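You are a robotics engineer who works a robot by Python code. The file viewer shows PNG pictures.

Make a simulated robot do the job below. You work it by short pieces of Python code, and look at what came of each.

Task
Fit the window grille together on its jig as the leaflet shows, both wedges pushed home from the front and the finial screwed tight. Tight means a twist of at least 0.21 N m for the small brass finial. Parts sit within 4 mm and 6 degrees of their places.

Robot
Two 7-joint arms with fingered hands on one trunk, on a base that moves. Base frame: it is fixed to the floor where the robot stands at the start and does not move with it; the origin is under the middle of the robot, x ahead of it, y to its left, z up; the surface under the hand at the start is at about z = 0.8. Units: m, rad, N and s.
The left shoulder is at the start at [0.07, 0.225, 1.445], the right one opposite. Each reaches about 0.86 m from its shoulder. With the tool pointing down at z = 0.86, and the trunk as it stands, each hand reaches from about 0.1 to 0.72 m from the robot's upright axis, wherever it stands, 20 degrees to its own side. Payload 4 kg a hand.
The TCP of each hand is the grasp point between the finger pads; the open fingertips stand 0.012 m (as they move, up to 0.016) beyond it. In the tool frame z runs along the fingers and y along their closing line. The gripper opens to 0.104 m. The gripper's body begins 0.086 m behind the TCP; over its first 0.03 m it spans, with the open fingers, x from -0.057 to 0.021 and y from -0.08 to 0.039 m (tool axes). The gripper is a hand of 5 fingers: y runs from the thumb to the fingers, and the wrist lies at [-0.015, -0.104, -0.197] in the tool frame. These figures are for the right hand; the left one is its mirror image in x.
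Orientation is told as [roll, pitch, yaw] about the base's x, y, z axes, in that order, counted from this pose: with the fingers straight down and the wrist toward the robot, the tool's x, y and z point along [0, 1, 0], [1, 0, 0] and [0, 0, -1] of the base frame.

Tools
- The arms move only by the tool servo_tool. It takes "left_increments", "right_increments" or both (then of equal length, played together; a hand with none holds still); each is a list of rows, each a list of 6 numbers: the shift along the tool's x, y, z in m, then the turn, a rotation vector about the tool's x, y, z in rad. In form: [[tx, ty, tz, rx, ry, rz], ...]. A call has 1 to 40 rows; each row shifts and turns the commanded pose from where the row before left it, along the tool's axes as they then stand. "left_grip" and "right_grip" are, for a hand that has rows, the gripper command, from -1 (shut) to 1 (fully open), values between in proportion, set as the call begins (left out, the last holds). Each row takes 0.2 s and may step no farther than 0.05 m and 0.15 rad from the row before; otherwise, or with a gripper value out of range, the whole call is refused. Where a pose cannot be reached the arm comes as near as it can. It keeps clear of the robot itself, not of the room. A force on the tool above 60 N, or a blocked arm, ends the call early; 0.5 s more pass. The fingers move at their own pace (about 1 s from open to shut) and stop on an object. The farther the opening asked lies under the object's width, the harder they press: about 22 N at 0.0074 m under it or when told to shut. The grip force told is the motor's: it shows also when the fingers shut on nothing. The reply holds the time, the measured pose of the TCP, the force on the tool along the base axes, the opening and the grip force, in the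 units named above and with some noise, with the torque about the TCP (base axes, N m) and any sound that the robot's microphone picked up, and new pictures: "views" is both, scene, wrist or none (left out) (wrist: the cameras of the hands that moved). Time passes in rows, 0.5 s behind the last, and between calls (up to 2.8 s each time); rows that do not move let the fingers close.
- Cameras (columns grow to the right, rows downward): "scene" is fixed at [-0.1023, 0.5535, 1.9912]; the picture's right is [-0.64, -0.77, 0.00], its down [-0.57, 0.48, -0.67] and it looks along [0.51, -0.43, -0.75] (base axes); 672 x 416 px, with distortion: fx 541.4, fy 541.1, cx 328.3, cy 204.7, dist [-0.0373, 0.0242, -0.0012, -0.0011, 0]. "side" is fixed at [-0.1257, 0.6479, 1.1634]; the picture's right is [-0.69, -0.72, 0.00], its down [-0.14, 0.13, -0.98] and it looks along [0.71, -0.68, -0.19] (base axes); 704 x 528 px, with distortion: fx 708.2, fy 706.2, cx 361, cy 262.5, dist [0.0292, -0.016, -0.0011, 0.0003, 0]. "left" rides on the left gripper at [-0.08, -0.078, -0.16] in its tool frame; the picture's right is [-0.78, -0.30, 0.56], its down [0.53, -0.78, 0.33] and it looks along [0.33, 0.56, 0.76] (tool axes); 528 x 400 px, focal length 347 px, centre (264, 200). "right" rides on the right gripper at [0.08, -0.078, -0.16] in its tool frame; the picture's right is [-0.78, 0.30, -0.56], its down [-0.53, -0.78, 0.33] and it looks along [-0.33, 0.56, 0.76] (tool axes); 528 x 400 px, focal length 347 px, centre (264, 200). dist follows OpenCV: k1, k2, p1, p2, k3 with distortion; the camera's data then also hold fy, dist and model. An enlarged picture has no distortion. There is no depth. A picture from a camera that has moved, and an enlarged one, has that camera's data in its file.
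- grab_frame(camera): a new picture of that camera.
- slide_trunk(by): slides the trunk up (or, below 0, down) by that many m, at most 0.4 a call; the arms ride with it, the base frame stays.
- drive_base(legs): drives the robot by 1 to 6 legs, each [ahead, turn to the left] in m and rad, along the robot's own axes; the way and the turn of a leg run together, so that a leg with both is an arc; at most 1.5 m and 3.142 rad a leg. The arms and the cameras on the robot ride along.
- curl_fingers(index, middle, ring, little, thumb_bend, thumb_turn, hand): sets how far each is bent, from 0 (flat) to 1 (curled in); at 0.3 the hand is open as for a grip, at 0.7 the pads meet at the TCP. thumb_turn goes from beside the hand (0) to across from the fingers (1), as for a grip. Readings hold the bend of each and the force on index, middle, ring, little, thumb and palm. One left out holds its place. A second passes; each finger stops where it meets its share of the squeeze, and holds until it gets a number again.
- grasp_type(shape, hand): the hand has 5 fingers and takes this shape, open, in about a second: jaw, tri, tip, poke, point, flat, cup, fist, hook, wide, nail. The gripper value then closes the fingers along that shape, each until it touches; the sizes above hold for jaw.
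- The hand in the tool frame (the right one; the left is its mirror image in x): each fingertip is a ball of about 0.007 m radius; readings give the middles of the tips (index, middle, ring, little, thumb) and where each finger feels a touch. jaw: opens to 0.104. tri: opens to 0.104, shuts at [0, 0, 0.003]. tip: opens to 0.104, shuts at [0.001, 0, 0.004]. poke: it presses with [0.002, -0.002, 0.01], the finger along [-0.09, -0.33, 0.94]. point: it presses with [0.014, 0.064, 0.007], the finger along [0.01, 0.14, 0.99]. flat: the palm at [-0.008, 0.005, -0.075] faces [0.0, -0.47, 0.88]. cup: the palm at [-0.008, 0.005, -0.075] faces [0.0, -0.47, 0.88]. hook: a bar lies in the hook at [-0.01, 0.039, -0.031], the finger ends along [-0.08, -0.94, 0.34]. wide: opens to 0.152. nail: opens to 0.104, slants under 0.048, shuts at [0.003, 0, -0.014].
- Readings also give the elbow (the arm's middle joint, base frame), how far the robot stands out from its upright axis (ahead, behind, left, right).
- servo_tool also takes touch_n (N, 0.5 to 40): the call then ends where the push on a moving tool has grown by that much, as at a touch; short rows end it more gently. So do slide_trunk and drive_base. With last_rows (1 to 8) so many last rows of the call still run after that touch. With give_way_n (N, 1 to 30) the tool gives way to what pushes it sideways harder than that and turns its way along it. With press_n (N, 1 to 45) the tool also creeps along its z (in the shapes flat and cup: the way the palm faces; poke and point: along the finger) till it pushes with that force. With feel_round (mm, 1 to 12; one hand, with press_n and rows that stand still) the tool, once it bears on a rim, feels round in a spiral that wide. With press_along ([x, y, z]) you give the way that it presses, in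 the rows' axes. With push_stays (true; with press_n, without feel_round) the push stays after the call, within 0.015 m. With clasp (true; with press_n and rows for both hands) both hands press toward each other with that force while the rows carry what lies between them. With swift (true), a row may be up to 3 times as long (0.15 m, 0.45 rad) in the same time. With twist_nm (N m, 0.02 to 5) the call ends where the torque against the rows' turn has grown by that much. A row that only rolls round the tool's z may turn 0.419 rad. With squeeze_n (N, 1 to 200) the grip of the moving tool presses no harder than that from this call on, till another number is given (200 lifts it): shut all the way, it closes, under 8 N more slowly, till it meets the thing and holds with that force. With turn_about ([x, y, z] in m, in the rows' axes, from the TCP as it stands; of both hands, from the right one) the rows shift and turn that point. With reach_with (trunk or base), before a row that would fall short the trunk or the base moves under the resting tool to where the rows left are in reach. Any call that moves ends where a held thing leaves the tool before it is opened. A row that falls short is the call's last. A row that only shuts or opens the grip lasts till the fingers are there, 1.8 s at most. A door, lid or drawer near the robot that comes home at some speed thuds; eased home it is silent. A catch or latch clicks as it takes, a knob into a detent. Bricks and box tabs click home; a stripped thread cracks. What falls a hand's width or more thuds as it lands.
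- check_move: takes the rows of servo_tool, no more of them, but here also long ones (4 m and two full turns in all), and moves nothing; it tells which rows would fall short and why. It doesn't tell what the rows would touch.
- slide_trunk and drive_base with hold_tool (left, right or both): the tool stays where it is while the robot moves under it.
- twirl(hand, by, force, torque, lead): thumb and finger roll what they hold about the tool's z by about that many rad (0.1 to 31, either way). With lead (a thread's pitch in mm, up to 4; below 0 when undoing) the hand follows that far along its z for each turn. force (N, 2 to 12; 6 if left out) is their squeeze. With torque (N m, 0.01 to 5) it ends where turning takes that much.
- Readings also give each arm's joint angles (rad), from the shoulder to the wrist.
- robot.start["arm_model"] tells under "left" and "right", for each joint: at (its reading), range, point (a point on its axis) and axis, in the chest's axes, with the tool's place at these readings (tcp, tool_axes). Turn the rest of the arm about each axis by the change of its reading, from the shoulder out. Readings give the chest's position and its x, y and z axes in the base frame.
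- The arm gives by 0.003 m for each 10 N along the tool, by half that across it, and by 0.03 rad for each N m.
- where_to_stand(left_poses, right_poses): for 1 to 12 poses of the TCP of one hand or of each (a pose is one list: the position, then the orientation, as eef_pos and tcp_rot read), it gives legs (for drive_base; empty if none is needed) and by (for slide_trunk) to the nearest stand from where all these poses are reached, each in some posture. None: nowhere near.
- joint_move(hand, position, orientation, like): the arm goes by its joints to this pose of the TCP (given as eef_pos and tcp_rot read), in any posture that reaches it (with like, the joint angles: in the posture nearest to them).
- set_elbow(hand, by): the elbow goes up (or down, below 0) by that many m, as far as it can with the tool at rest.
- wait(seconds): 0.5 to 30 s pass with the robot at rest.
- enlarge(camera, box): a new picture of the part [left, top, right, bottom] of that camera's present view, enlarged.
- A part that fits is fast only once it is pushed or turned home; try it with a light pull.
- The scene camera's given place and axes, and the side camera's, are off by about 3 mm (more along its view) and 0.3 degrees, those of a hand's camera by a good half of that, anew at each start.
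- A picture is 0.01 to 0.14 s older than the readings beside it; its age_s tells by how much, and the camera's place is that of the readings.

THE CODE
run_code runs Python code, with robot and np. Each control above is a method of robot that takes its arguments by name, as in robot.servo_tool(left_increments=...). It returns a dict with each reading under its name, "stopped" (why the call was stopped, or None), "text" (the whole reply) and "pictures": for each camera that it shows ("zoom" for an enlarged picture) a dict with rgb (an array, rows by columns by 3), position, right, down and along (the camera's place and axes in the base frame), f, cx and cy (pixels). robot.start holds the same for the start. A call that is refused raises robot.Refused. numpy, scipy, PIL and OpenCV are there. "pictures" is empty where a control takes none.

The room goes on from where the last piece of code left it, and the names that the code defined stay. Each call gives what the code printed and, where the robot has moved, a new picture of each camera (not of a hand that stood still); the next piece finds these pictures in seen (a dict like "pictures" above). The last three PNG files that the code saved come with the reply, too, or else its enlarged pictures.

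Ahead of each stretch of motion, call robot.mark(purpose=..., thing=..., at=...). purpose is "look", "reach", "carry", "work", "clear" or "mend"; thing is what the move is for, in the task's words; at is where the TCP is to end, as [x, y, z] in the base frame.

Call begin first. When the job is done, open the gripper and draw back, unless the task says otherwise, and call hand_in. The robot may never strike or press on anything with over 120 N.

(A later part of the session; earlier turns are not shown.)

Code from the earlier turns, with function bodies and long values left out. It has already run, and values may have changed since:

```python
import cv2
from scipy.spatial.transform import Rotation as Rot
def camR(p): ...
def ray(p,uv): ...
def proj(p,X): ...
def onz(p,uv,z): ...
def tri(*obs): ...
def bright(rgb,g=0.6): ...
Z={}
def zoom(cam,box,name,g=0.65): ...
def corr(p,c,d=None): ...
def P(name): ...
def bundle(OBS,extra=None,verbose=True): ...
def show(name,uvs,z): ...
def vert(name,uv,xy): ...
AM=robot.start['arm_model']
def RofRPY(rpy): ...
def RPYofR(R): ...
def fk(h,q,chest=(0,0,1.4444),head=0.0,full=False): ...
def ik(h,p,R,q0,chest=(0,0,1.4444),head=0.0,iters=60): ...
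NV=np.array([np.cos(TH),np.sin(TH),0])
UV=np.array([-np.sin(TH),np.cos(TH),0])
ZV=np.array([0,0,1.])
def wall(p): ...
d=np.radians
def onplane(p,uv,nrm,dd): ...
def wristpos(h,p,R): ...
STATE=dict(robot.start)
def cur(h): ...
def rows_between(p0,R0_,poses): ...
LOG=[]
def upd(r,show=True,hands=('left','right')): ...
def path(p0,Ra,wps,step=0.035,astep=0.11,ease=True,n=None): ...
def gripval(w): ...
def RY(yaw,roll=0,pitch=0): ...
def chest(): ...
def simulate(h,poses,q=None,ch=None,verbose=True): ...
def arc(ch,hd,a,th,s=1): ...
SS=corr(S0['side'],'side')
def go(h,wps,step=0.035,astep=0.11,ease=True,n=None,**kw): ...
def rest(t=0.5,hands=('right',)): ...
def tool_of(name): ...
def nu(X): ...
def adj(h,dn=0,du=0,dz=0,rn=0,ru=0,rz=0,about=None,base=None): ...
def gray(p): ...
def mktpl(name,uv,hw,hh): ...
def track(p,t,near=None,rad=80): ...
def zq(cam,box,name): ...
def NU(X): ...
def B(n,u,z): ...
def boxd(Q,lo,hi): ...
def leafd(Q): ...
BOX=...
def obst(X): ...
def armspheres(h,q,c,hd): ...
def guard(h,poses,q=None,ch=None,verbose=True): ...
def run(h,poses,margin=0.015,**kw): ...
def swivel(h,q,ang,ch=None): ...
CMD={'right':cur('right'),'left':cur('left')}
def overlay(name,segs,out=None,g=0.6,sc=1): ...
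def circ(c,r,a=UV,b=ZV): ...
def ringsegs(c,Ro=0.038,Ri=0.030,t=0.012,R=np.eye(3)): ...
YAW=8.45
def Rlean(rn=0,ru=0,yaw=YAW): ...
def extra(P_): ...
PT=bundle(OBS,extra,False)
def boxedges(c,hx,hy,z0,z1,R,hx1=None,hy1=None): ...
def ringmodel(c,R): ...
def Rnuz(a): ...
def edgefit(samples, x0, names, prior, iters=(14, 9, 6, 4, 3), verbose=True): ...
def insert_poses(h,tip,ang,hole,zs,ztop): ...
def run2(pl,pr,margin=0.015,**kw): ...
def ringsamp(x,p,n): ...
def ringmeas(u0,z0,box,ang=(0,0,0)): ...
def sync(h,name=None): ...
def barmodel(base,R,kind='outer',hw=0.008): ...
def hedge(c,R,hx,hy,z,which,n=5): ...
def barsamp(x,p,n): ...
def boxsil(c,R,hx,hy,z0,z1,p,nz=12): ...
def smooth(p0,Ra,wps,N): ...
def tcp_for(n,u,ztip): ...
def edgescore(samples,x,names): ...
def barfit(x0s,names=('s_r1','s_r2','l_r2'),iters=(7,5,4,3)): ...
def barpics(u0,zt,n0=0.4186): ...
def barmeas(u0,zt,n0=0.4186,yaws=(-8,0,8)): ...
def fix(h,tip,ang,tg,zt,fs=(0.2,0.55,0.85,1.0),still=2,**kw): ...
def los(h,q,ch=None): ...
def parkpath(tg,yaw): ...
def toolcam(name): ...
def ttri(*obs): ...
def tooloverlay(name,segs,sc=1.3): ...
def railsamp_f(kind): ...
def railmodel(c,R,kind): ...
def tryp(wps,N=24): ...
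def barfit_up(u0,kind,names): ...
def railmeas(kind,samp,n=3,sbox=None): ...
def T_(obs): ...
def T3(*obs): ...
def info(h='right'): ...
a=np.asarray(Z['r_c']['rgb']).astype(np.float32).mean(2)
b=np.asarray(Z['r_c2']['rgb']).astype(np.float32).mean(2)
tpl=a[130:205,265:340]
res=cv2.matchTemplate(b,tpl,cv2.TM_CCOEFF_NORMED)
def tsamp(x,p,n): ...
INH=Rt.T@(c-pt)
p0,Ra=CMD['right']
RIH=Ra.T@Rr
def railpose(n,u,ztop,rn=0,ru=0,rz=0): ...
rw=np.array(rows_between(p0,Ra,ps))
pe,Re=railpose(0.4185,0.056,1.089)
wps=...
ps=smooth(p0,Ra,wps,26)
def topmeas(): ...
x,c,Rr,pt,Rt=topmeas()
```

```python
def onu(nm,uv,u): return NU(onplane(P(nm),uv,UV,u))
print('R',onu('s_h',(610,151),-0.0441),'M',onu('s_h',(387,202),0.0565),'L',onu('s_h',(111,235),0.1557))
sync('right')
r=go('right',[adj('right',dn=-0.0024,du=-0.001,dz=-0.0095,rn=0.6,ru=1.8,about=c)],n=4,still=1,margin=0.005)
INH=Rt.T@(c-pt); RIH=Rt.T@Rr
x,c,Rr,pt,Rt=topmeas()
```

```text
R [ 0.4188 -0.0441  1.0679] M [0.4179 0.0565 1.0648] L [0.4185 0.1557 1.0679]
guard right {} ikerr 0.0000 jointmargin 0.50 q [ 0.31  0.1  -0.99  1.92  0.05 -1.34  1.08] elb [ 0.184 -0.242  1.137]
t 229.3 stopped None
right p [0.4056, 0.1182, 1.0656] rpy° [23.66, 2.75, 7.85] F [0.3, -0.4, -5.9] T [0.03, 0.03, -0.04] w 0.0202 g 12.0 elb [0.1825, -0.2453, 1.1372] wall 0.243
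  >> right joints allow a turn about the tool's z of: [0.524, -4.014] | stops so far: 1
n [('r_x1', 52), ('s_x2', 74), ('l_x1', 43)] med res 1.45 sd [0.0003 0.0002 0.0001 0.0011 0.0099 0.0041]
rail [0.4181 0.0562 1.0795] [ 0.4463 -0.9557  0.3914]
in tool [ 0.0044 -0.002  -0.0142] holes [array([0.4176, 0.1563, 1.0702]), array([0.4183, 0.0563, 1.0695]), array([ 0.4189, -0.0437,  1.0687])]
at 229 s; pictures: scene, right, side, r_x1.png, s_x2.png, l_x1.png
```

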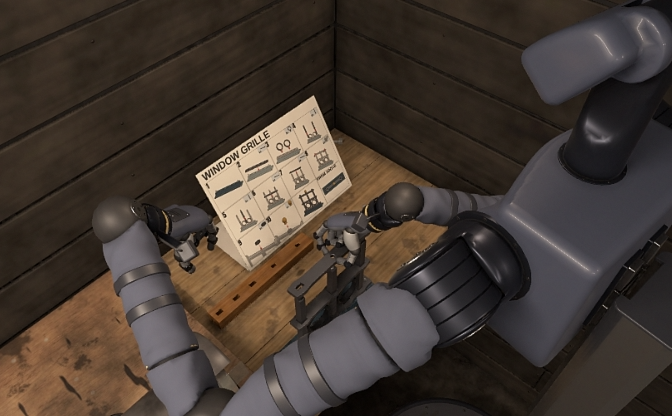

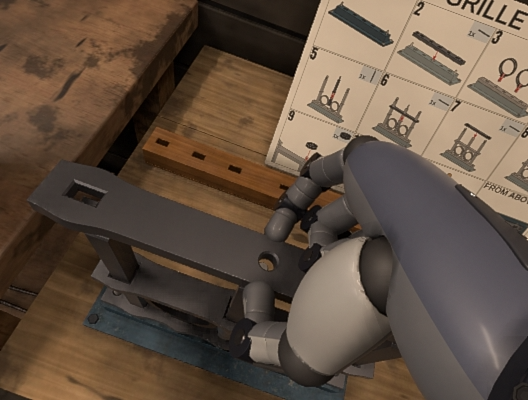

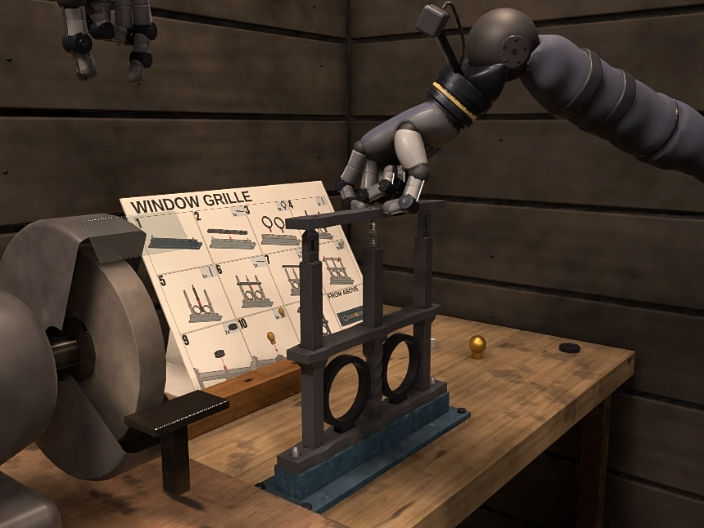

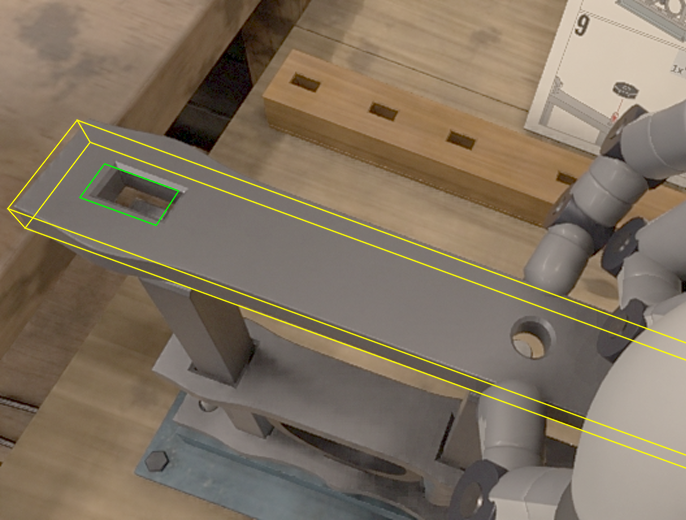

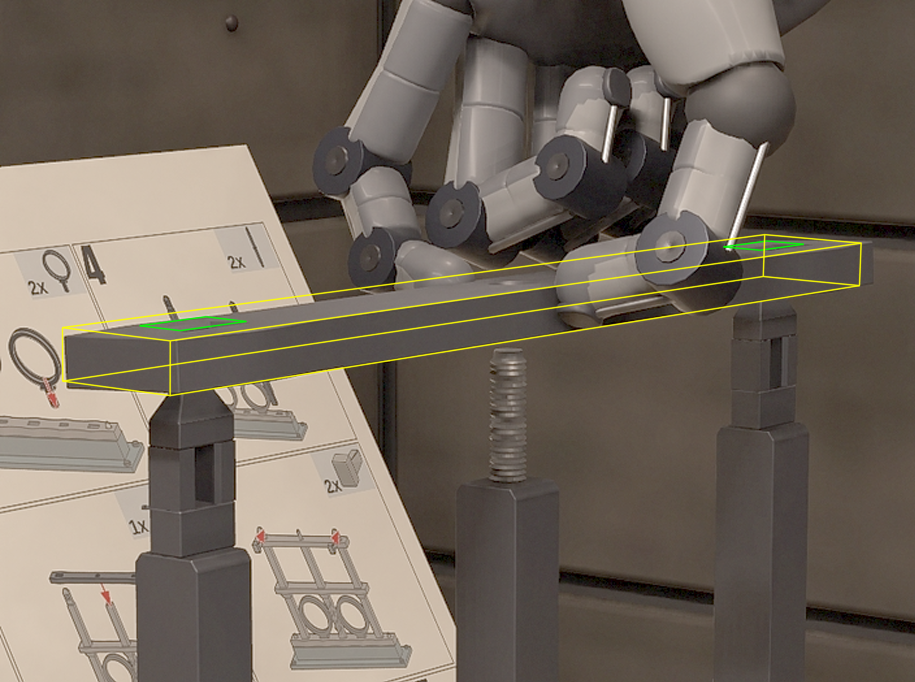

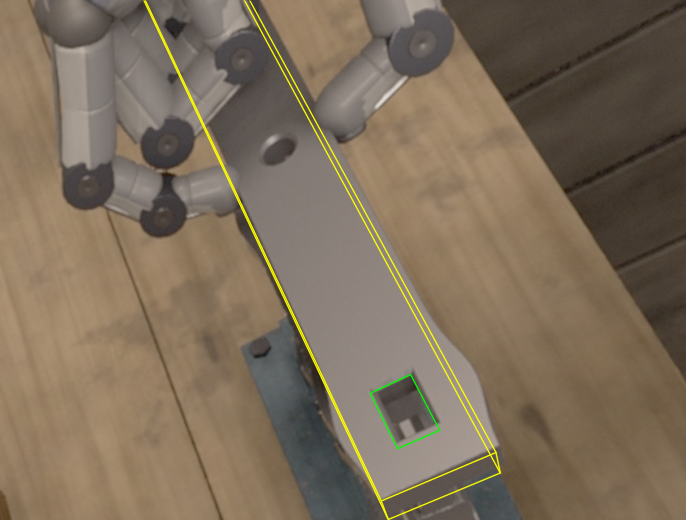

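```python
sync('right')
p1=adj('right',dz=-0.004,ru=-1.0,rn=-0.3,du=-0.0002,about=c)
ps=[p1]+[(p1[0]-z*ZV,p1[1]) for z in np.arange(0.004,0.0345,0.004)]
r=run('right',ps,touch_n=5,margin=-0.05); info()
zoom('side',[270,185,460,290],'s_h',0.55); zoom('right',[20,130,340,320],'r_x1',0.55)
pt,Rt=tool_of('r_x1'); print('rail top',NU(pt+Rt@INH))
```

```text
guard right {} ikerr 0.0000 jointmargin 0.51 q [ 0.27  0.13 -1.01  1.84  0.   -1.21  1.09] elb [ 0.172 -0.249  1.133]
t 231.9 stopped stopped in row 9 (right hand): the force on the tool changed by as much as was asked; the commanded pose now lies on the row's line, as far along as the tool got
right p [0.4069, 0.1195, 1.0338] rpy° [23.15, 1.72, 7.73] F [-0.6, 0.2, -5.3] T [0.01, -0.05, 0.02] w 0.0203 g 12.3 elb [0.1761, -0.2514, 1.1337] wall 0.237
  >> right joints allow a turn about the tool's z of: [0.524, -1.047] | stops so far: 1 | stopped in row 9 (right hand): the force on the tool changed by as much as was asked; the commanded pose now lies on the row's line, as far along as the tool got
F [11.9, 0.1, 0.1, 0.0, 11.0, 0.0] tips [0.0033, 0.0164, -0.0125] [0.0015, -0.0217, -0.0141] touch [[0.0014, 0.0126, -0.0099], None, None, None, [0.0011, -0.0148, -0.0113]]
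rail top [0.4166 0.0563 1.0484]
at 232 s; pictures: scene, right, side, s_h.png, r_x1.png
```

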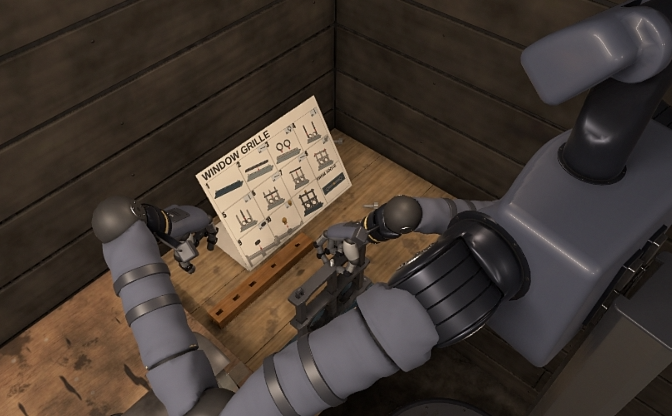

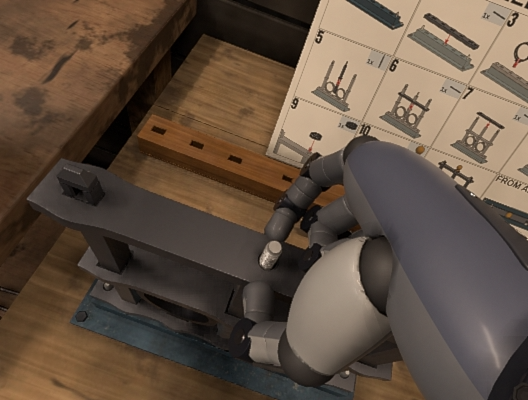

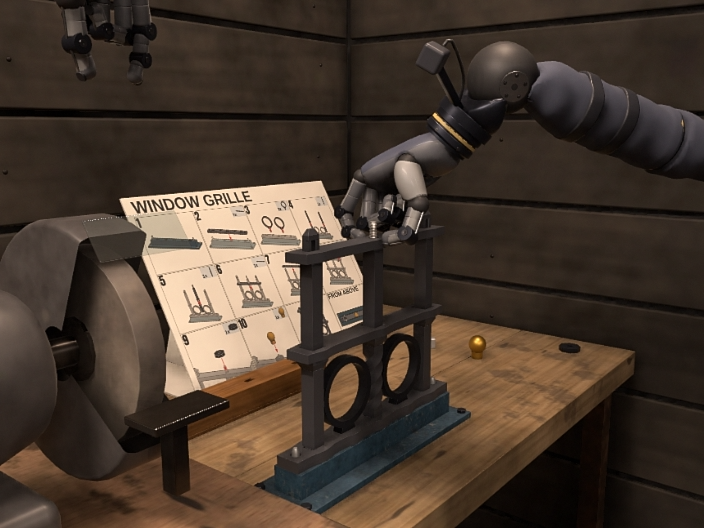

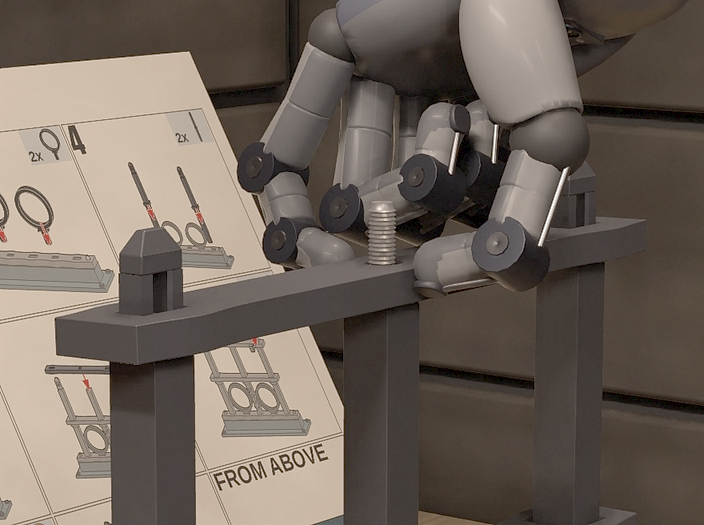

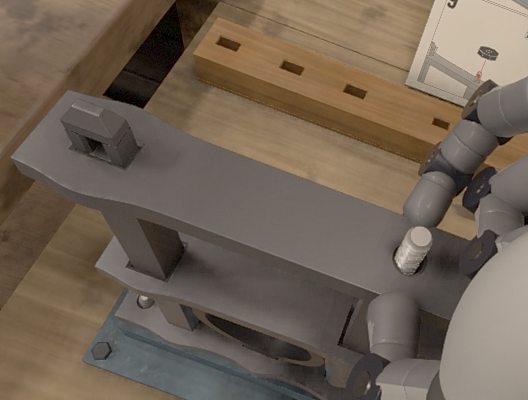

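```python
print(np.array(AM['right']['range']).tolist())
print({k:v for k,v in PT.items() if 'w' in k.lower()})
zoom('left',[292,42,326,76],'l_w1',0.55)
zoom('scene',[357,194,387,214],'c_w1',0.55)
zoom('scene',[325,129,355,149],'c_w2',0.55)
```

```text
[[-1.15192, 2.96706], [-0.40143, 2.56563], [-2.56563, 2.56563], [0.03491, 2.51327], [-2.86234, 2.86234], [-2.00713, 2.00713], [-3.00197, 3.00197]]
{'wash': array([ 0.4462, -0.3801,  0.8087]), 'w1_tip': array([ 0.6392, -0.2007,  0.8035]), 'w1_head': array([ 0.6122, -0.2272,  0.8175]), 'w2_head': array([ 0.8913, -0.332 ,  0.8174])}
at 232 s; pictures: l_w1.png, c_w1.png, c_w2.png
```

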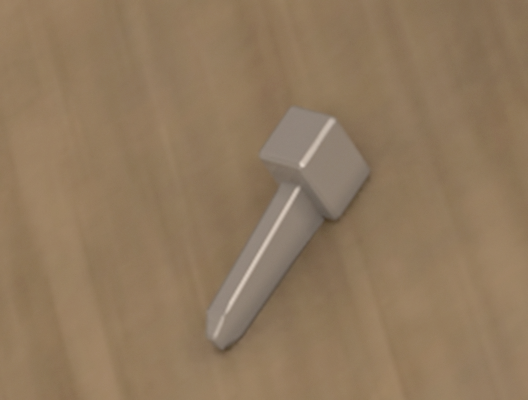

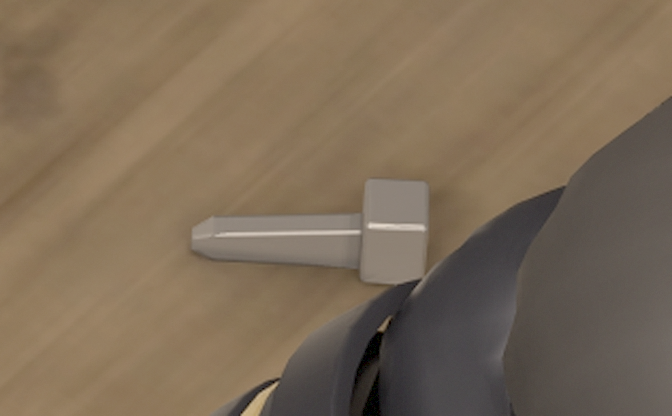

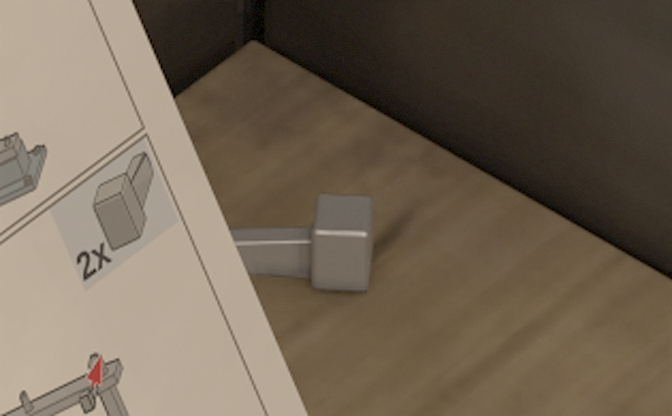

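```python
BOX['grille']=([0.4,-0.07,0.8],[0.437,0.18,1.05])
def Rax(yaw,back=0,tilt=0):
    # hand yaw (base), lean back about the pinch line (wrist toward tool -x), tilt (wrist toward tool -y)
    R_=RY(yaw); return R_@Rot.from_rotvec([0,d(back),0]).as_matrix()@Rot.from_rotvec([-d(tilt),0,0]).as_matrix()
print(-Rax(0,20)[:,2],-Rax(0,0,10)[:,2])
W1=np.array([0.6122,-0.2272,0.8115]); TIPC=np.array([0.0,-0.001,0.004])
q0=np.array(STATE['right_joint angles']); c0,hd0=chest(); p0,Ra=cur('right')
for dz in (0,-0.08):
  for back in (0,15,25):
    Rp=Rax(-45,back); pp=W1-Rp@TIPC; Ri=Rax(YAW-90,back); pi_=B(0.365,-0.0441,1.058)-Ri@TIPC
    ch=(c0+[0,0,dz],hd0); q=ik('right',p0+[0,0,0.04],Ra,q0,*ch)[0]
    ps=path(p0+[0,0,0.04],Ra,[(B(0.5,-0.12,1.09),Rax(-15,back)),(pp+[0,0,0.1],Rp),(pp,Rp)])
    print(dz,back); m,e,q=guard('right',ps,q,ch)
    ps=path(pp,Rp,[(pp+[0,0,0.1],Rp),(B(0.42,-0.2,1.08),Rax(-65,back)),(pi_+[-0.02,0,0.01],Ri),(pi_,Ri)])
    m,e,q=guard('right',ps,q,ch)
```

```text
[-0.     -0.342   0.9397] [-0.1736 -0.      0.9848]
0 0
guard right {} ikerr 0.0001 jointmargin 0.25 q [ 0.65  0.05 -0.72  0.45 -0.27 -0.84  1.57] elb [ 0.283 -0.227  1.192]
guard right {} ikerr 0.0874 jointmargin 0.03 q [-0.   -0.37 -0.64  1.65 -1.14 -1.98  1.63] elb [ 0.088 -0.093  1.144]
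0 15
guard right {} ikerr 0.0001 jointmargin 0.48 q [ 0.46  0.15 -0.57  0.73 -0.32 -0.68  1.63] elb [ 0.233 -0.265  1.161]
guard right {'chest': (0.043, 'fore', 15)} ikerr 0.0129 jointmargin 0.03 q [-0.09 -0.37 -0.8   1.76 -1.11 -1.98  1.87] elb [ 0.06  -0.091  1.144]
0 25
guard right {} ikerr 0.0001 jointmargin 0.51 q [ 0.37  0.16 -0.43  0.78 -0.39 -0.49  1.67] elb [ 0.208 -0.269  1.149]
guard right {'chest': (0.045, 'fore', 15)} ikerr 0.0001 jointmargin 0.03 q [-0.1  -0.28 -0.91  1.81 -1.09 -1.95  2.05] elb [ 0.055 -0.118  1.134]
-0.08 0
guard right {} ikerr 0.0000 jointmargin 0.04 q [ 0.54  0.2  -0.67  1.   -0.17 -1.19  1.41] elb [ 0.251 -0.279  1.095]
guard right {'barR': (0.052, 'flange', 17), 'chest': (0.052, 'fore', 14)} ikerr 0.1593 jointmargin 0.03 q [ 0.04 -0.37 -0.66  1.78 -1.38 -1.98  1.35] elb [ 0.101 -0.093  1.065]
-0.08 15
guard right {} ikerr 0.0000 jointmargin 0.25 q [ 0.37  0.25 -0.51  1.16 -0.19 -0.97  1.45] elb [ 0.205 -0.297  1.073]
guard right {'chest': (0.019, 'fore', 14)} ikerr 0.0772 jointmargin 0.03 q [-0.07 -0.37 -0.81  1.9  -1.31 -1.98  1.61] elb [ 0.066 -0.091  1.064]
-0.08 25
guard right {} ikerr 0.0000 jointmargin 0.38 q [ 0.27  0.24 -0.39  1.21 -0.2  -0.78  1.46] elb [ 0.177 -0.297  1.062]
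guard right {'chest': (-0.0, 'fore', 14)} ikerr 0.0264 jointmargin 0.03 q [-0.11 -0.37 -0.91  1.95 -1.29 -1.98  1.79] elb [ 0.052 -0.089  1.066]
at 232 s; pictures: none, as the robot has not moved
```

```python
rg=np.array(AM['right']['range'])
def sols(h,p,R,ch,N=60,seed=0):
    rs=np.random.RandomState(seed); out=[]; rg=np.array(AM[h]['range'])
    for i in range(N):
        q=np.array([0.3,0.3,-1,1.5,0,-1,1.])*([1]*7 if h=='right' else [1,1,-1,1,-1,1,-1])+rs.randn(7)*[.5,.5,.7,.3,.8,.5,.6]
        q,e,pts=ik(h,p,R,np.clip(q,rg[:,0]+.05,rg[:,1]-.05),*ch,iters=80)
        if e<3e-4:
            X,rad,nm,_=armspheres(h,q,*ch); o=obst(X); Cc=(X-ch[0])@Rot.from_euler('z',ch[1]).as_matrix(); dd=boxd(Cc,[-0.05,-0.13,-0.15],[0.135,0.13,0.09]); dd[:5]=9; o['chest']=dd
            cl={k:(v-rad).min() for k,v in o.items()}; k=min(cl,key=cl.get)
            out.append((float(np.minimum(q-rg[:,0],rg[:,1]-q).min()),float(cl[k]),k,q,pts[3]))
    return out
for u_ in(-0.0441,0.1557):
  for back,tilt in((15,0),(25,0),(35,0),(45,0),(25,-10),(35,-10)):
    Ri=Rax(YAW-90,back,tilt); pi_=B(0.375,u_,1.058)-Ri@TIPC
    s=[v for v in sols('right',pi_,Ri,(c0,hd0),30) if v[1]>0.03]
    if s:
        b=max(s,key=lambda v:v[0]); print(u_,back,tilt,'jm %.2f cl %.3f'%b[:2],b[2],np.round(b[3],2),np.round(b[4],3))
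    else: print(u_,back,tilt,None)
```

```text
-0.0441 15 0 jm 0.03 cl 0.120 barM [ 1.26 -0.08 -1.95  1.74  1.11 -1.98 -2.85] [ 0.382 -0.18   1.341]
-0.0441 25 0 jm 0.09 cl 0.060 chest [-0.11 -0.32 -0.86  1.79 -1.12 -1.9   2.03] [ 0.053 -0.107  1.138]
-0.0441 35 0 jm 0.16 cl 0.068 chest [-0.11 -0.21 -0.96  1.81 -1.13 -1.85  2.22] [ 0.049 -0.138  1.129]
-0.0441 45 0 jm 0.25 cl 0.080 chest [-0.15 -0.15 -1.01  1.8  -1.21 -1.76  2.4 ] [ 0.036 -0.157  1.125]
-0.0441 25 -10 jm 0.15 cl 0.055 chest [-0.12 -0.25 -0.84  1.93 -0.93 -1.85  2.  ] [ 0.049 -0.129  1.131]
-0.0441 35 -10 jm 0.26 cl 0.059 chest [-0.15 -0.14 -0.92  1.95 -0.98 -1.75  2.17] [ 0.037 -0.161  1.124]
0.1557 15 0 None
0.1557 25 0 None
0.1557 35 0 None
0.1557 45 0 None
0.1557 25 -10 None
0.1557 35 -10 None
at 232 s; pictures: none, as the robot has not moved
```

```python
def Rax(yaw,lean=0,tilt=0):
    # lean>0: wrist toward tool +x (about the pinch line); tilt>0: thumb side lower
    return RY(yaw)@Rot.from_rotvec([-d(tilt),0,0]).as_matrix()@Rot.from_rotvec([0,-d(lean),0]).as_matrix()
print(-Rax(0,20)[:,2],Rax(0,20,10)[:,1])
HS=np.array([[0.012,0.029,-0.080,0.013],[0.008,0.042,-0.037,0.010],[0.004,0.026,-0.012,0.009],[-0.010,0.029,-0.083,0.013],[-0.031,0.025,-0.083,0.013],[-0.049,0.017,-0.080,0.012],
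 [-0.010,0.031,-0.033,0.010],[-0.030,0.025,-0.040,0.010],[-0.046,0.018,-0.048,0.009],[-0.009,0.003,-0.032,0.009],[-0.040,0.0,-0.05,0.009],
 [0.010,-0.029,-0.095,0.018],[0.004,-0.043,-0.052,0.013],[0.002,-0.030,-0.018,0.009],[-0.035,-0.015,-0.11,0.022],[-0.005,-0.01,-0.11,0.024],[-0.015,-0.045,-0.128,0.03],[0.086,-0.085,-0.17,0.022],[0.04,-0.075,-0.155,0.012],[-0.015,-0.065,-0.145,0.04],[-0.015,-0.104,-0.197,0.044]])
def hclear(p,R,h='right',skip=('table',)):
    S=HS.copy(); S[:,0]*=1 if h=='right' else -1
    X=p+S[:,:3]@R.T; o=obst(X); return {k:(round(float((v-S[:,3]).min()),3),int((v-S[:,3]).argmin())) for k,v in o.items() if (v-S[:,3]).min()<0.05 and k not in skip}
W2=np.array([0.8913,-0.332,0.8165]); W1=np.array([0.6122,-0.2272,0.8165])
for lean in(25,30,35,40,45):
    R_=Rax(45,lean,12); print(lean,hclear(W2-R_@TIPC,R_,skip=()))
q0=np.array(STATE['right_joint angles']); c0,hd0=chest(); p0,Ra=cur('right')
for lean in (25,32):
    Rp=Rax(45,lean,12); pp=W1-Rp@TIPC; Ri=Rax(YAW,lean,12); pi_=B(0.37,0.1557,1.0626)-Ri@TIPC
    ps=path(p0+[0,0,0.04],Ra,[(B(0.48,-0.08,1.10),Rax(15,-5,0)),(B(0.55,-0.27,1.0),Rax(35,15,8)),(pp+[0,0,0.06],Rp),(pp,Rp)])
    print(lean); m,e,q=guard('right',ps)
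    ps=path(pp,Rp,[(pp+[0,0,0.08],Rp),(B(0.45,-0.26,1.02),Rax(35,lean,12)),(B(0.38,-0.1,1.11),Rax(20,lean,12)),(pi_+[-0.02,0,0.02],Ri),(pi_,Ri)])
    m,e,q=guard('right',ps,q)
```

```text
[-0.      0.342   0.9397] [0.9848 0.     0.1736]
25 {'wallR': (-0.018, 20), 'wallB': (0.045, 7), 'table': (0.019, 13)}
30 {'wallR': (-0.005, 20), 'wallB': (0.048, 7), 'table': (0.018, 13)}
35 {'wallR': (0.009, 20), 'table': (0.017, 13)}
40 {'wallR': (0.022, 20), 'table': (0.016, 13)}
45 {'wallR': (0.034, 20), 'leaf': (0.041, 17), 'table': (0.014, 13)}
25
guard right {'wallR': (-0.004, 'upper', 12)} ikerr 0.0001 jointmargin 0.52 q [ 0.52  0.39 -1.04  0.74  0.25  0.05  0.05] elb [ 0.234 -0.336  1.181]
guard right {'wallR': (0.003, 'upper', 6), 'chest': (0.016, 'fore', 18)} ikerr 0.0819 jointmargin 0.03 q [ 0.48 -0.37 -1.56  1.26 -0.49 -1.94  1.11] elb [ 0.211 -0.086  1.18 ]
32
guard right {'wallR': (-0.004, 'upper', 11)} ikerr 0.0001 jointmargin 0.52 q [ 0.38  0.29 -0.66  0.77 -0.25  0.03  0.13] elb [ 0.204 -0.307  1.155]
guard right {'wallR': (0.015, 'upper', 6), 'chest': (0.024, 'fore', 17)} ikerr 0.1223 jointmargin 0.03 q [ 0.45 -0.37 -1.55  1.15 -0.56 -1.98  1.03] elb [ 0.203 -0.086  1.176]
at 232 s; pictures: none, as the robot has not moved
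```

```python
def best(h,p,R,ch,N=14,mincl=0.025):
    s=[v for v in sols(h,p,R,ch,N) if v[1]>mincl]
    if not s: return None
    b=max(s,key=lambda v:min(v[0],0.4)+min(v[1],0.08)); return 'jm %.2f cl %.3f %s %s %s'%(b[0],b[1],b[2],np.round(b[3],2),np.round(b[4],2))
for dz in(0,-0.06):
  for lean in(-10,0,10,20):
    ch=(c0+[0,0,dz],hd0)
    Rp=Rax(45,lean,12); Ri=Rax(YAW,lean,12)
    print(dz,lean,'pick',best('right',W1-Rp@TIPC,Rp,ch))
    print('      L',best('right',B(0.385,0.1557,1.0626)-Ri@TIPC,Ri,ch))
for lean in (20,30,45):
    Ri=Rax(YAW,lean,12); print(lean,'R',best('right',B(0.385,-0.044,1.0626)-Ri@TIPC,Ri,(c0,hd0)))
```

```text
0 -10 pick None
      L jm 0.28 cl 0.064 chest [ 0.58 -0.13 -1.54  1.71 -0.25 -1.57  1.48] [ 0.25 -0.16  1.18]
0 0 pick None
      L jm 0.17 cl 0.062 chest [ 0.67 -0.23 -1.62  1.61 -0.18 -1.73  1.47] [ 0.27 -0.13  1.2 ]
0 10 pick jm 0.47 cl 0.083 wallR [ 0.53  0.25 -0.46  0.51  1.69 -0.51 -1.77] [ 0.25 -0.3   1.18]
      L jm 0.06 cl 0.064 chest [ 0.73 -0.34 -1.68  1.47 -0.1  -1.85  1.45] [ 0.27 -0.09  1.22]
0 20 pick jm 0.62 cl 0.104 table [ 0.4   0.22 -0.31  0.69  1.44 -0.36 -1.75] [ 0.21 -0.29  1.16]
      L None
-0.06 -10 pick jm 0.33 cl 0.028 wallR [ 0.7   0.27 -0.27  0.36  1.47 -0.94 -1.53] [ 0.29 -0.31  1.15]
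      L jm 0.24 cl 0.043 chest [ 0.73 -0.16 -1.54  1.82 -0.1  -1.73  1.5 ] [ 0.29 -0.15  1.15]
-0.06 0 pick jm 0.72 cl 0.055 wallR [ 0.55  0.41 -0.62  0.76  1.63 -0.66 -1.34] [ 0.25 -0.35  1.13]
      L jm 0.13 cl 0.046 chest [ 0.82 -0.27 -1.6   1.71 -0.03 -1.87  1.49] [ 0.3  -0.12  1.17]
-0.06 10 pick jm 0.61 cl 0.083 wallR [ 0.36  0.21 -0.09  0.95  1.03 -0.72 -1.34] [ 0.2  -0.29  1.09]
      L None
-0.06 20 pick jm 0.66 cl 0.104 table [ 0.28  0.26 -0.24  1.06  0.94 -0.5  -1.22] [ 0.18 -0.3   1.08]
      L None
20 R jm 0.39 cl 0.067 chest [ 0.03 -0.01 -1.04  1.98 -0.83 -1.6   0.6 ] [ 0.09 -0.2   1.12]
30 R jm 0.31 cl 0.072 chest [ 0.02 -0.1  -1.05  1.87 -1.   -1.64  0.53] [ 0.09 -0.18  1.12]
45 R jm 0.20 cl 0.088 chest [ 0.02 -0.2  -1.08  1.66 -1.22 -1.7   0.46] [ 0.09 -0.14  1.13]
at 232 s; pictures: none, as the robot has not moved
```

```python
print(P('c_w1')['f'],P('l_w1')['f'])
def T3b(*obs):
    X,e=tri(*[(P(n),(a,b)) for n,a,b in obs]); return X,e
pts_={'top near back':[('c_w1',427,227),('l_w1',334,119)],'top near front':[('c_w1',364,227),('l_w1',302,166)],'top far front':[('c_w1',366,180),('l_w1',261,157)],'top far back':[('c_w1',429,181),('l_w1',293,107)],
'bot near front':[('c_w1',362,281),('l_w1',335,220)],'bot near back':[('c_w1',424,283),('l_w1',371,171)],'blade root top near':[('c_w1',361,232),('l_w1',298,186)],'blade neck top near':[('c_w1',213,235),('l_w1',224,313)],'tip bottom near':[('c_w1',192,252),('l_w1',222,350)]}
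WP={}
for k,o in pts_.items():
    WP[k],e=T3b(*o); print(k,np.round(WP[k],4),e)
for k,o in pts_.items():
    z={'top':0.8175,'bot':0.8007}.get(k[:3]); 
    if z: print(k,[np.round(onz(P(n),(a,b),z),4) for n,a,b in o])
```

```text
8312.4 4087.5
top near back [ 0.6013 -0.2242  0.8216] [0.4, 0.4]
top near front [ 0.6076 -0.2137  0.8239] [0.3, 0.3]
top far front [ 0.6168 -0.2231  0.8223] [0.5, 0.5]
top far back [ 0.6096 -0.2327  0.8214] [0.4, 0.4]
bot near front [ 0.609  -0.2159  0.806 ] [0.0, 0.0]
bot near back [ 0.6011 -0.2247  0.8054] [0.3, 0.3]
blade root top near [ 0.6117 -0.2174  0.8165] [0.1, 0.1]
blade neck top near [ 0.6301 -0.1965  0.8149] [0.1, 0.1]
tip bottom near [ 0.6344 -0.1954  0.8074] [0.0, 0.0]
top near back [array([ 0.6041, -0.2272,  0.8175]), array([ 0.6025, -0.2285,  0.8175])]
top near front [array([ 0.6118, -0.2181,  0.8175]), array([ 0.61  , -0.2207,  0.8175])]
top far front [array([ 0.6203, -0.2266,  0.8175]), array([ 0.6184, -0.2281,  0.8175])]
top far back [array([ 0.6124, -0.2356,  0.8175]), array([ 0.6108, -0.2367,  0.8175])]
bot near front [array([ 0.6122, -0.2194,  0.8007]), array([ 0.6111, -0.2217,  0.8007])]
bot near back [array([ 0.6043, -0.2281,  0.8007]), array([ 0.6026, -0.2297,  0.8007])]
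at 232 s; pictures: none, as the robot has not moved
```

```python
seen_=set()
for L_ in LOG:
    if L_.get('right_shape')=='tri' and 'right_fingertips' in L_:
        t_=L_['right_fingertips']; key=(round(L_['right_width'],3),round(L_['right_grip_force']/5))
        if key not in seen_: seen_.add(key); print(L_['right_width'],L_['right_grip_force'],t_[0],t_[1],t_[4])
TRIC=np.array([0.0,-0.001,0.003])
W1=np.array([0.6110,-0.2280,0.8150])
Rp=Rax(46,0,7); pp=W1-Rp@TRIC
p0,Ra=cur('right'); q0=np.array(STATE['right_joint angles'])
wp=[(p0+[0,0,0.03],Ra),(B(0.46,0.02,1.085),Rax(10,-15,0)),(B(0.53,-0.12,1.05),Rax(20,0,3)),(B(0.545,-0.24,0.97),Rax(34,0,5))]
ps=path(p0,Ra,wp); m,e,q=guard('right',ps[2:]); print([hclear(*v) for v in ps[1::3]])
ch=(c0+[0,0,-0.06],hd0); pa=(ps[-1][0]+[0,0,-0.06],ps[-1][1])
ps2=path(*pa,[(pp+[0,0,0.04],Rp),(pp,Rp)]); m,e,q=guard('right',ps2,q,ch)
ps3=path(pp+[0,0,0.06],Rp,[(B(0.50,-0.24,0.99),Rax(36,0,7)),(B(0.40,-0.10,1.10),Rax(18,0,7)),(B(0.37,0.08,1.10),Rax(YAW,0,7)),(B(0.37,0.1557,1.065),Rax(YAW,0,7))]); m,e,q=guard('right',ps3,q)
```

```text
0.1017 0.1 [0.009, 0.0572, 0.0035] [-0.0088, 0.0578, 0.0037] [-0.0009, -0.0586, 0.0012]
0.0548 0.0 [0.0088, 0.0349, 0.0044] [-0.0077, 0.0346, 0.0031] [-0.0001, -0.0364, 0.0039]
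0.0468 0.0 [0.008, 0.0306, 0.0037] [-0.0081, 0.0315, 0.0046] [0.0006, -0.0323, 0.0032]
0.048 0.0 [0.008, 0.0306, 0.0037] [-0.0098, 0.0302, 0.0039] [0.0006, -0.0323, 0.0032]
0.0261 22.1 [0.0088, 0.0192, 0.004] [-0.0093, 0.0202, 0.0039] [-0.0002, -0.0231, 0.0025]
0.0235 22.5 [0.0092, 0.0185, 0.0036] [-0.0081, 0.0202, 0.0037] [-0.0008, -0.0218, 0.0026]
0.0462 0.0 [0.0091, 0.0298, 0.0044] [-0.0077, 0.0309, 0.0044] [-0.0002, -0.0316, 0.0028]
0.0254 21.7 [0.0089, 0.0202, 0.0043] [-0.0088, 0.0203, 0.0034] [-0.0001, -0.0222, 0.0026]
0.023 21.7 [0.0078, 0.0187, 0.0035] [-0.0076, 0.0199, 0.0052] [-0.0001, -0.0222, 0.0026]
0.0225 22.6 [0.0097, 0.0192, 0.0038] [-0.0089, 0.0198, 0.0047] [-0.0008, -0.0218, 0.0029]
0.0225 22.4 [0.0097, 0.0192, 0.0038] [-0.0089, 0.0198, 0.0047] [-0.0001, -0.0223, 0.0029]
0.0558 0.1 [0.0099, 0.0343, 0.0044] [-0.0088, 0.0351, 0.0032] [-0.0007, -0.0358, 0.003]
0.0516 0.0 [0.0093, 0.0328, 0.004] [-0.009, 0.0335, 0.004] [-0.0002, -0.0341, 0.0037]
0.0268 13.2 [0.0081, 0.0188, 0.0037] [-0.0086, 0.0188, 0.0049] [-0.0007, -0.0232, 0.0033]
0.0064 0.0 [0.0089, 0.0105, 0.004] [-0.0075, 0.0099, 0.004] [0.0001, -0.0115, 0.0032]
0.0446 0.1 [0.0092, 0.0304, 0.0038] [-0.0092, 0.0306, 0.0047] [0.0007, -0.0312, 0.0035]
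0.0083 17.4 [0.0092, 0.0091, 0.0029] [-0.0086, 0.0014, -0.0002] [-0.0007, -0.0058, -0.0002]
0.0508 0.1 [0.0089, 0.0323, 0.0035] [-0.0079, 0.0322, 0.0043] [-0.0001, -0.0323, 0.0032]
guard right {'wallR': (0.005, 'upper', 11)} ikerr 0.0000 jointmargin 0.51 q [ 0.58  0.64 -0.98  1.47  0.78 -0.67  0.09] elb [ 0.232 -0.409  1.224]
[{'grille': (0.023, 2), 'barR': (0.03, 8), 'barM': (0.014, 2)}, {'grille': (0.043, 13), 'barR': (0.031, 13)}, {}, {}, {}]
guard right {'wallR': (-0.005, 'upper', 1)} ikerr 0.0001 jointmargin 0.71 q [ 0.66  0.46 -0.92  0.74  1.74 -0.6  -1.22] elb [ 0.265 -0.359  1.155]
guard right {'wallR': (-0.029, 'upper', 4), 'chest': (0.045, 'fore', 17)} ikerr 0.0001 jointmargin 0.14 q [ 0.34 -0.27 -1.36  1.63 -0.44 -1.67  1.13] elb [ 0.182 -0.119  1.153]
at 232 s; pictures: none, as the robot has not moved
```

```python
import time
def simpath(h,poses,q,ch):
    rg=np.array(AM[h]['range']); cl=9;jm=9;em=0;w=None;es=[]
    Rc=Rot.from_euler('z',ch[1]).as_matrix()
    for p,R in poses:
        q,e,pts=ik(h,np.array(p),R,q,*ch); em=max(em,e); jm=min(jm,np.minimum(q-rg[:,0],rg[:,1]-q).min())
        X,rad,nm,_=armspheres(h,q,*ch); o=obst(X); dd=boxd((X-ch[0])@Rc,[-0.05,-0.13,-0.15],[0.135,0.13,0.09]); dd[:5]=9; o['chest']=dd
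        for k,v in o.items():
            if (v-rad).min()<cl: cl=(v-rad).min(); w=k
        es.append(round(float((o['wallR']-rad).min()),3))
    return round(float(cl),3),w,round(float(jm),2),round(float(em),4),q,es
t0=time.time()
for sw in (0,0.2,-0.2):
  qs=swivel('right',q0,sw) if sw else q0
  for l1,l2,y2 in((0,0,34),(10,20,25),(15,25,35)):
    wp=[(p0+[0,0,0.03],Ra),(B(0.46,0.02,1.085),Rax(10,-12,0)),(B(0.55,-0.12,1.03),Rax(15,l1,3)),(B(0.56,-0.25,0.95),Rax(y2,l2,5))]
    ps=path(p0,Ra,wp); a=simpath('right',ps,qs,(c0,hd0))
    pa=(ps[-1][0]+[0,0,-0.06],ps[-1][1]); b=simpath('right',path(*pa,[(pp+[0,0,0.03],Rp),(pp,Rp)]),a[4],ch)
    ps3=path(pp,Rp,[(pp+[0,0,0.03],Rp),(B(0.55,-0.25,0.89),Rax(y2-8,l2,7))]); c_=simpath('right',ps3,b[4],ch)
    ps4=path(ps3[-1][0]+[0,0,0.06],ps3[-1][1],[(B(0.50,-0.16,1.06),Rax(12,l2,7)),(B(0.43,-0.04,1.115),Rax(YAW,l1,7)),(B(0.37,0.09,1.10),Rax(YAW,0,7)),(B(0.37,0.1557,1.065),Rax(YAW,0,7))]); e_=simpath('right',ps4,c_[4],(c0,hd0))
    print(sw,l1,l2,y2,a[:4],b[:4],c_[:4],e_[:4],np.round(b[4],2))
print(time.time()-t0)
```

```text
0 0 0 34 (0.012, 'wallR', 0.5, 0.0001) (0.002, 'wallR', 0.71, 0.0) (-0.006, 'wallR', 0.78, 0.0) (0.009, 'wallR', 0.14, 0.0) [ 0.66  0.47 -0.94  0.74  1.75 -0.59 -1.22]
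0 10 20 25 (0.04, 'wallR', 0.5, 0.0) (-0.01, 'wallR', 0.71, 0.0001) (-0.016, 'wallR', 0.8, 0.0001) (0.037, 'grille', 0.15, 0.0) [ 0.73  0.5  -1.16  0.74  1.98 -0.52 -1.27]
0 15 25 35 (0.026, 'wallR', 0.5, 0.0) (-0.015, 'wallR', 0.71, 0.0001) (-0.018, 'wallR', 0.79, 0.0001) (0.032, 'wallR', 0.11, 0.0) [ 0.76  0.51 -1.24  0.74  2.07 -0.49 -1.29]
0.2 0 0 34 (0.036, 'wallR', 0.39, 0.0) (0.023, 'wallR', 0.71, 0.0) (0.015, 'wallR', 0.78, 0.0) (0.034, 'wallR', 0.11, 0.0) [ 0.61  0.42 -0.74  0.74  1.57 -0.66 -1.21]
0.2 10 20 25 (0.042, 'barR', 0.39, 0.0) (0.002, 'wallR', 0.71, 0.0) (-0.006, 'wallR', 0.8, 0.0001) (0.037, 'grille', 0.12, 0.0) [ 0.67  0.48 -0.98  0.74  1.79 -0.58 -1.23]
0.2 15 25 35 (0.031, 'barR', 0.39, 0.0) (-0.006, 'wallR', 0.71, 0.0001) (-0.013, 'wallR', 0.79, 0.0001) (0.034, 'barR', 0.12, 0.0) [ 0.7   0.49 -1.07  0.74  1.88 -0.55 -1.24]
-0.2 0 0 34 (-0.004, 'wallR', 0.56, 0.0001) (-0.012, 'wallR', 0.71, 0.0001) (-0.018, 'wallR', 0.78, 0.0001) (-0.008, 'wallR', 0.16, 0.0) [ 0.72  0.5  -1.12  0.74  1.94 -0.53 -1.26]
-0.2 10 20 25 (0.023, 'wallR', 0.56, 0.0) (-0.017, 'wallR', 0.71, 0.0001) (-0.012, 'wallR', 0.03, 0.1345) (0.018, 'chest', 0.03, 0.0232) [ 0.77  0.52 -1.28  0.74  2.11 -0.48 -1.3 ]
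-0.2 15 25 35 (0.013, 'wallR', 0.55, 0.0) (-0.018, 'wallR', 0.03, 0.0001) (-0.018, 'wallR', 0.04, 0.0) (0.021, 'wallR', 0.09, 0.0) [ 1.17  0.39 -2.54  0.74  0.88  0.45  0.91]
2.2817940711975098
at 232 s; pictures: none, as the robot has not moved
```

```python
wpA=[(p0+[0,0,0.03],Ra),(B(0.46,0.02,1.085),Rax(10,-12,0)),(B(0.535,-0.11,1.04),Rax(18,0,3))]
psA=path(p0,Ra,wpA); a=simpath('right',psA,q0,(c0,hd0)); print(a[:4],np.round(a[4],2),fk('right',a[4],c0,hd0,True)[2][3])
for sw in (0.3,0.45,0.6):
    qs=swivel('right',a[4],sw); el=fk('right',qs,c0,hd0,True)[2][3]
    pa=(psA[-1][0]+[0,0,-0.06],psA[-1][1]); b=simpath('right',path(*pa,[(B(0.565,-0.26,0.90),Rax(36,0,6)),(pp+[0,0,0.03],Rp),(pp,Rp)]),qs,ch)
    ps4=path(pp+[0,0,0.06],Rp,[(B(0.555,-0.23,0.95),Rax(30,3,7)),(B(0.51,-0.12,1.08),Rax(14,3,7)),(B(0.43,-0.02,1.115),Rax(YAW,0,7)),(B(0.37,0.09,1.10),Rax(YAW,0,7)),(B(0.37,0.1557,1.065),Rax(YAW,0,7))]); e_=simpath('right',ps4,b[4],(c0,hd0))
    print(sw,np.round(el,3),np.round(qs,2),b[:4],np.round(b[4],2),e_[:4],np.round(e_[4],2),e_[5])
```

```text
(0.081, 'barR', 0.5, 0.0) [ 0.57  0.35 -0.94  1.71  0.24 -1.2   0.67] [ 0.2509 -0.3214  1.1866]
0.3 [ 0.213 -0.276  1.153] [ 0.4   0.19 -0.69  1.71  0.13 -1.25  0.42] (0.034, 'wallR', 0.63, 0.0001) [ 0.58  0.4  -0.64  0.74  1.49 -0.7  -1.21] (0.036, 'chest', 0.08, 0.0001) [ 0.15 -0.32 -1.22  1.63 -0.63 -1.57  0.96] [0.059, 0.048, 0.046, 0.058, 0.07, 0.082, 0.096, 0.112, 0.132, 0.15, 0.168, 0.187, 0.207, 0.216, 0.221, 0.227, 0.233, 0.238, 0.242, 0.245]
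0.45 [ 0.195 -0.247  1.141] [ 0.33  0.1  -0.57  1.71  0.07 -1.26  0.29] (0.047, 'barR', 0.53, 0.0001) [ 0.55  0.35 -0.49  0.74  1.36 -0.75 -1.23] (0.029, 'chest', 0.04, 0.0001) [ 0.04 -0.36 -1.14  1.63 -0.73 -1.49  0.87] [0.074, 0.068, 0.07, 0.084, 0.098, 0.113, 0.129, 0.147, 0.168, 0.186, 0.204, 0.215, 0.22, 0.225, 0.23, 0.235, 0.24, 0.244, 0.248, 0.25]
0.6 [ 0.181 -0.219  1.135] [ 0.28  0.01 -0.47  1.71  0.02 -1.26  0.18] (0.047, 'barR', 0.44, 0.0001) [ 0.53  0.31 -0.36  0.74  1.25 -0.8  -1.25] (0.022, 'chest', 0.03, 0.0005) [ 0.02 -0.37 -1.13  1.63 -0.75 -1.47  0.85] [0.077, 0.086, 0.093, 0.109, 0.125, 0.142, 0.16, 0.18, 0.201, 0.214, 0.219, 0.225, 0.23, 0.234, 0.238, 0.242, 0.246, 0.25, 0.251, 0.251]
at 232 s; pictures: none, as the robot has not moved
```

```python
sync('right'); p0,Ra=CMD['right']
r=run('right',[(p0-0.002*ZV,Ra)],margin=-0.05,show=False); print(STATE['right_wrist_force'])
robot.mark(purpose='clear',thing='top rail',at=[float(v) for v in B(0.46,0.02,1.085)])
p0,Ra=CMD['right']
r=run('right',[(p0,Ra),(p0,Ra),(p0+0.004*ZV,Ra),(p0+0.018*ZV,Ra)],grip=gripval(0.04),margin=-0.05,show=False)
robot.mark(purpose='reach',thing='first wedge',at=[float(v) for v in pp])
r=go('right',[(p0+[0,0,0.04],Ra),(B(0.46,0.02,1.09),Rax(10,-12,0)),(B(0.535,-0.11,1.04),Rax(18,0,3))])
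r=upd(robot.grasp_type(shape='tri',hand='right'),False)
r=upd(robot.set_elbow(hand='right',by=-0.034),True,('right',)); print(STATE['right_joint angles'])
r=upd(robot.slide_trunk(by=-0.06)); print(STATE['chest position'])
sync('right'); 
ps=path(*CMD['right'],[(B(0.565,-0.26,0.90),Rax(36,0,6)),(pp+[0,0,0.028],Rp)])
print(simpath('right',ps,np.array(STATE['right_joint angles']),chest())[:5])
zoom('side',[270,185,460,290],'s_h',0.55)
```

```text
guard right {} ikerr 0.0000 jointmargin 0.53 q [ 0.28  0.13 -1.02  1.85  0.01 -1.23  1.1 ] elb [ 0.174 -0.249  1.134]
[0.7, 1.4, -4.8]
guard right {} ikerr 0.0000 jointmargin 0.52 q [ 0.3   0.12 -1.01  1.89  0.02 -1.28  1.09] elb [ 0.179 -0.247  1.135]
guard right {} ikerr 0.0000 jointmargin 0.49 q [ 0.56  0.34 -0.93  1.71  0.24 -1.2   0.66] elb [ 0.25  -0.321  1.186]
t 237.5 stopped None
right p [0.5432, -0.0292, 1.0418] rpy° [0.17, -2.86, 18.11] F [-0.3, 1.1, 0.1] T [0.02, 0.02, -0.05] w 0.0413 g 0.1 elb [0.2492, -0.3202, 1.1837] wall 0.159
  >> right joints allow a turn about the tool's z of: [1.396, -3.316] | stops so far: 1
t 239.5 stopped None
right p [0.5437, -0.0296, 1.0415] rpy° [0.0, -2.92, 18.16] F [0.0, 0.1, 0.3] T [0.01, -0.03, -0.01] w 0.0976 g 0.1 elb [0.2173, -0.2844, 1.1571] wall 0.199
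  >> stops so far: 1
[0.426, 0.225, -0.73, 1.716, 0.155, -1.246, 0.466]
t 240.9 stopped None
left p [0.4816, 0.3587, 1.152] rpy° [-0.06, -0.06, -69.9] F [0.1, -0.6, -0.5] T [-0.01, 0.0, -0.04] w 0.0381 g 0.1 elb [0.1713, 0.5044, 1.242] wall 0.986
right p [0.5435, -0.0291, 0.9824] rpy° [0.0, -3.09, 18.22] F [0.4, -0.2, 0.0] T [0.0, -0.04, 0.01] w 0.0976 g 0.0 elb [0.2219, -0.2816, 1.0961] wall 0.201
  >> stops so far: 1
[0.0044, 0.0012, 1.3876]
(0.031, 'wallR', 0.65, 0.0001, array([ 0.5797,  0.4841, -0.7191,  0.9053,  1.4602, -0.6894, -1.0488]))
at 241 s; pictures: scene, right, left, side, s_h.png
```

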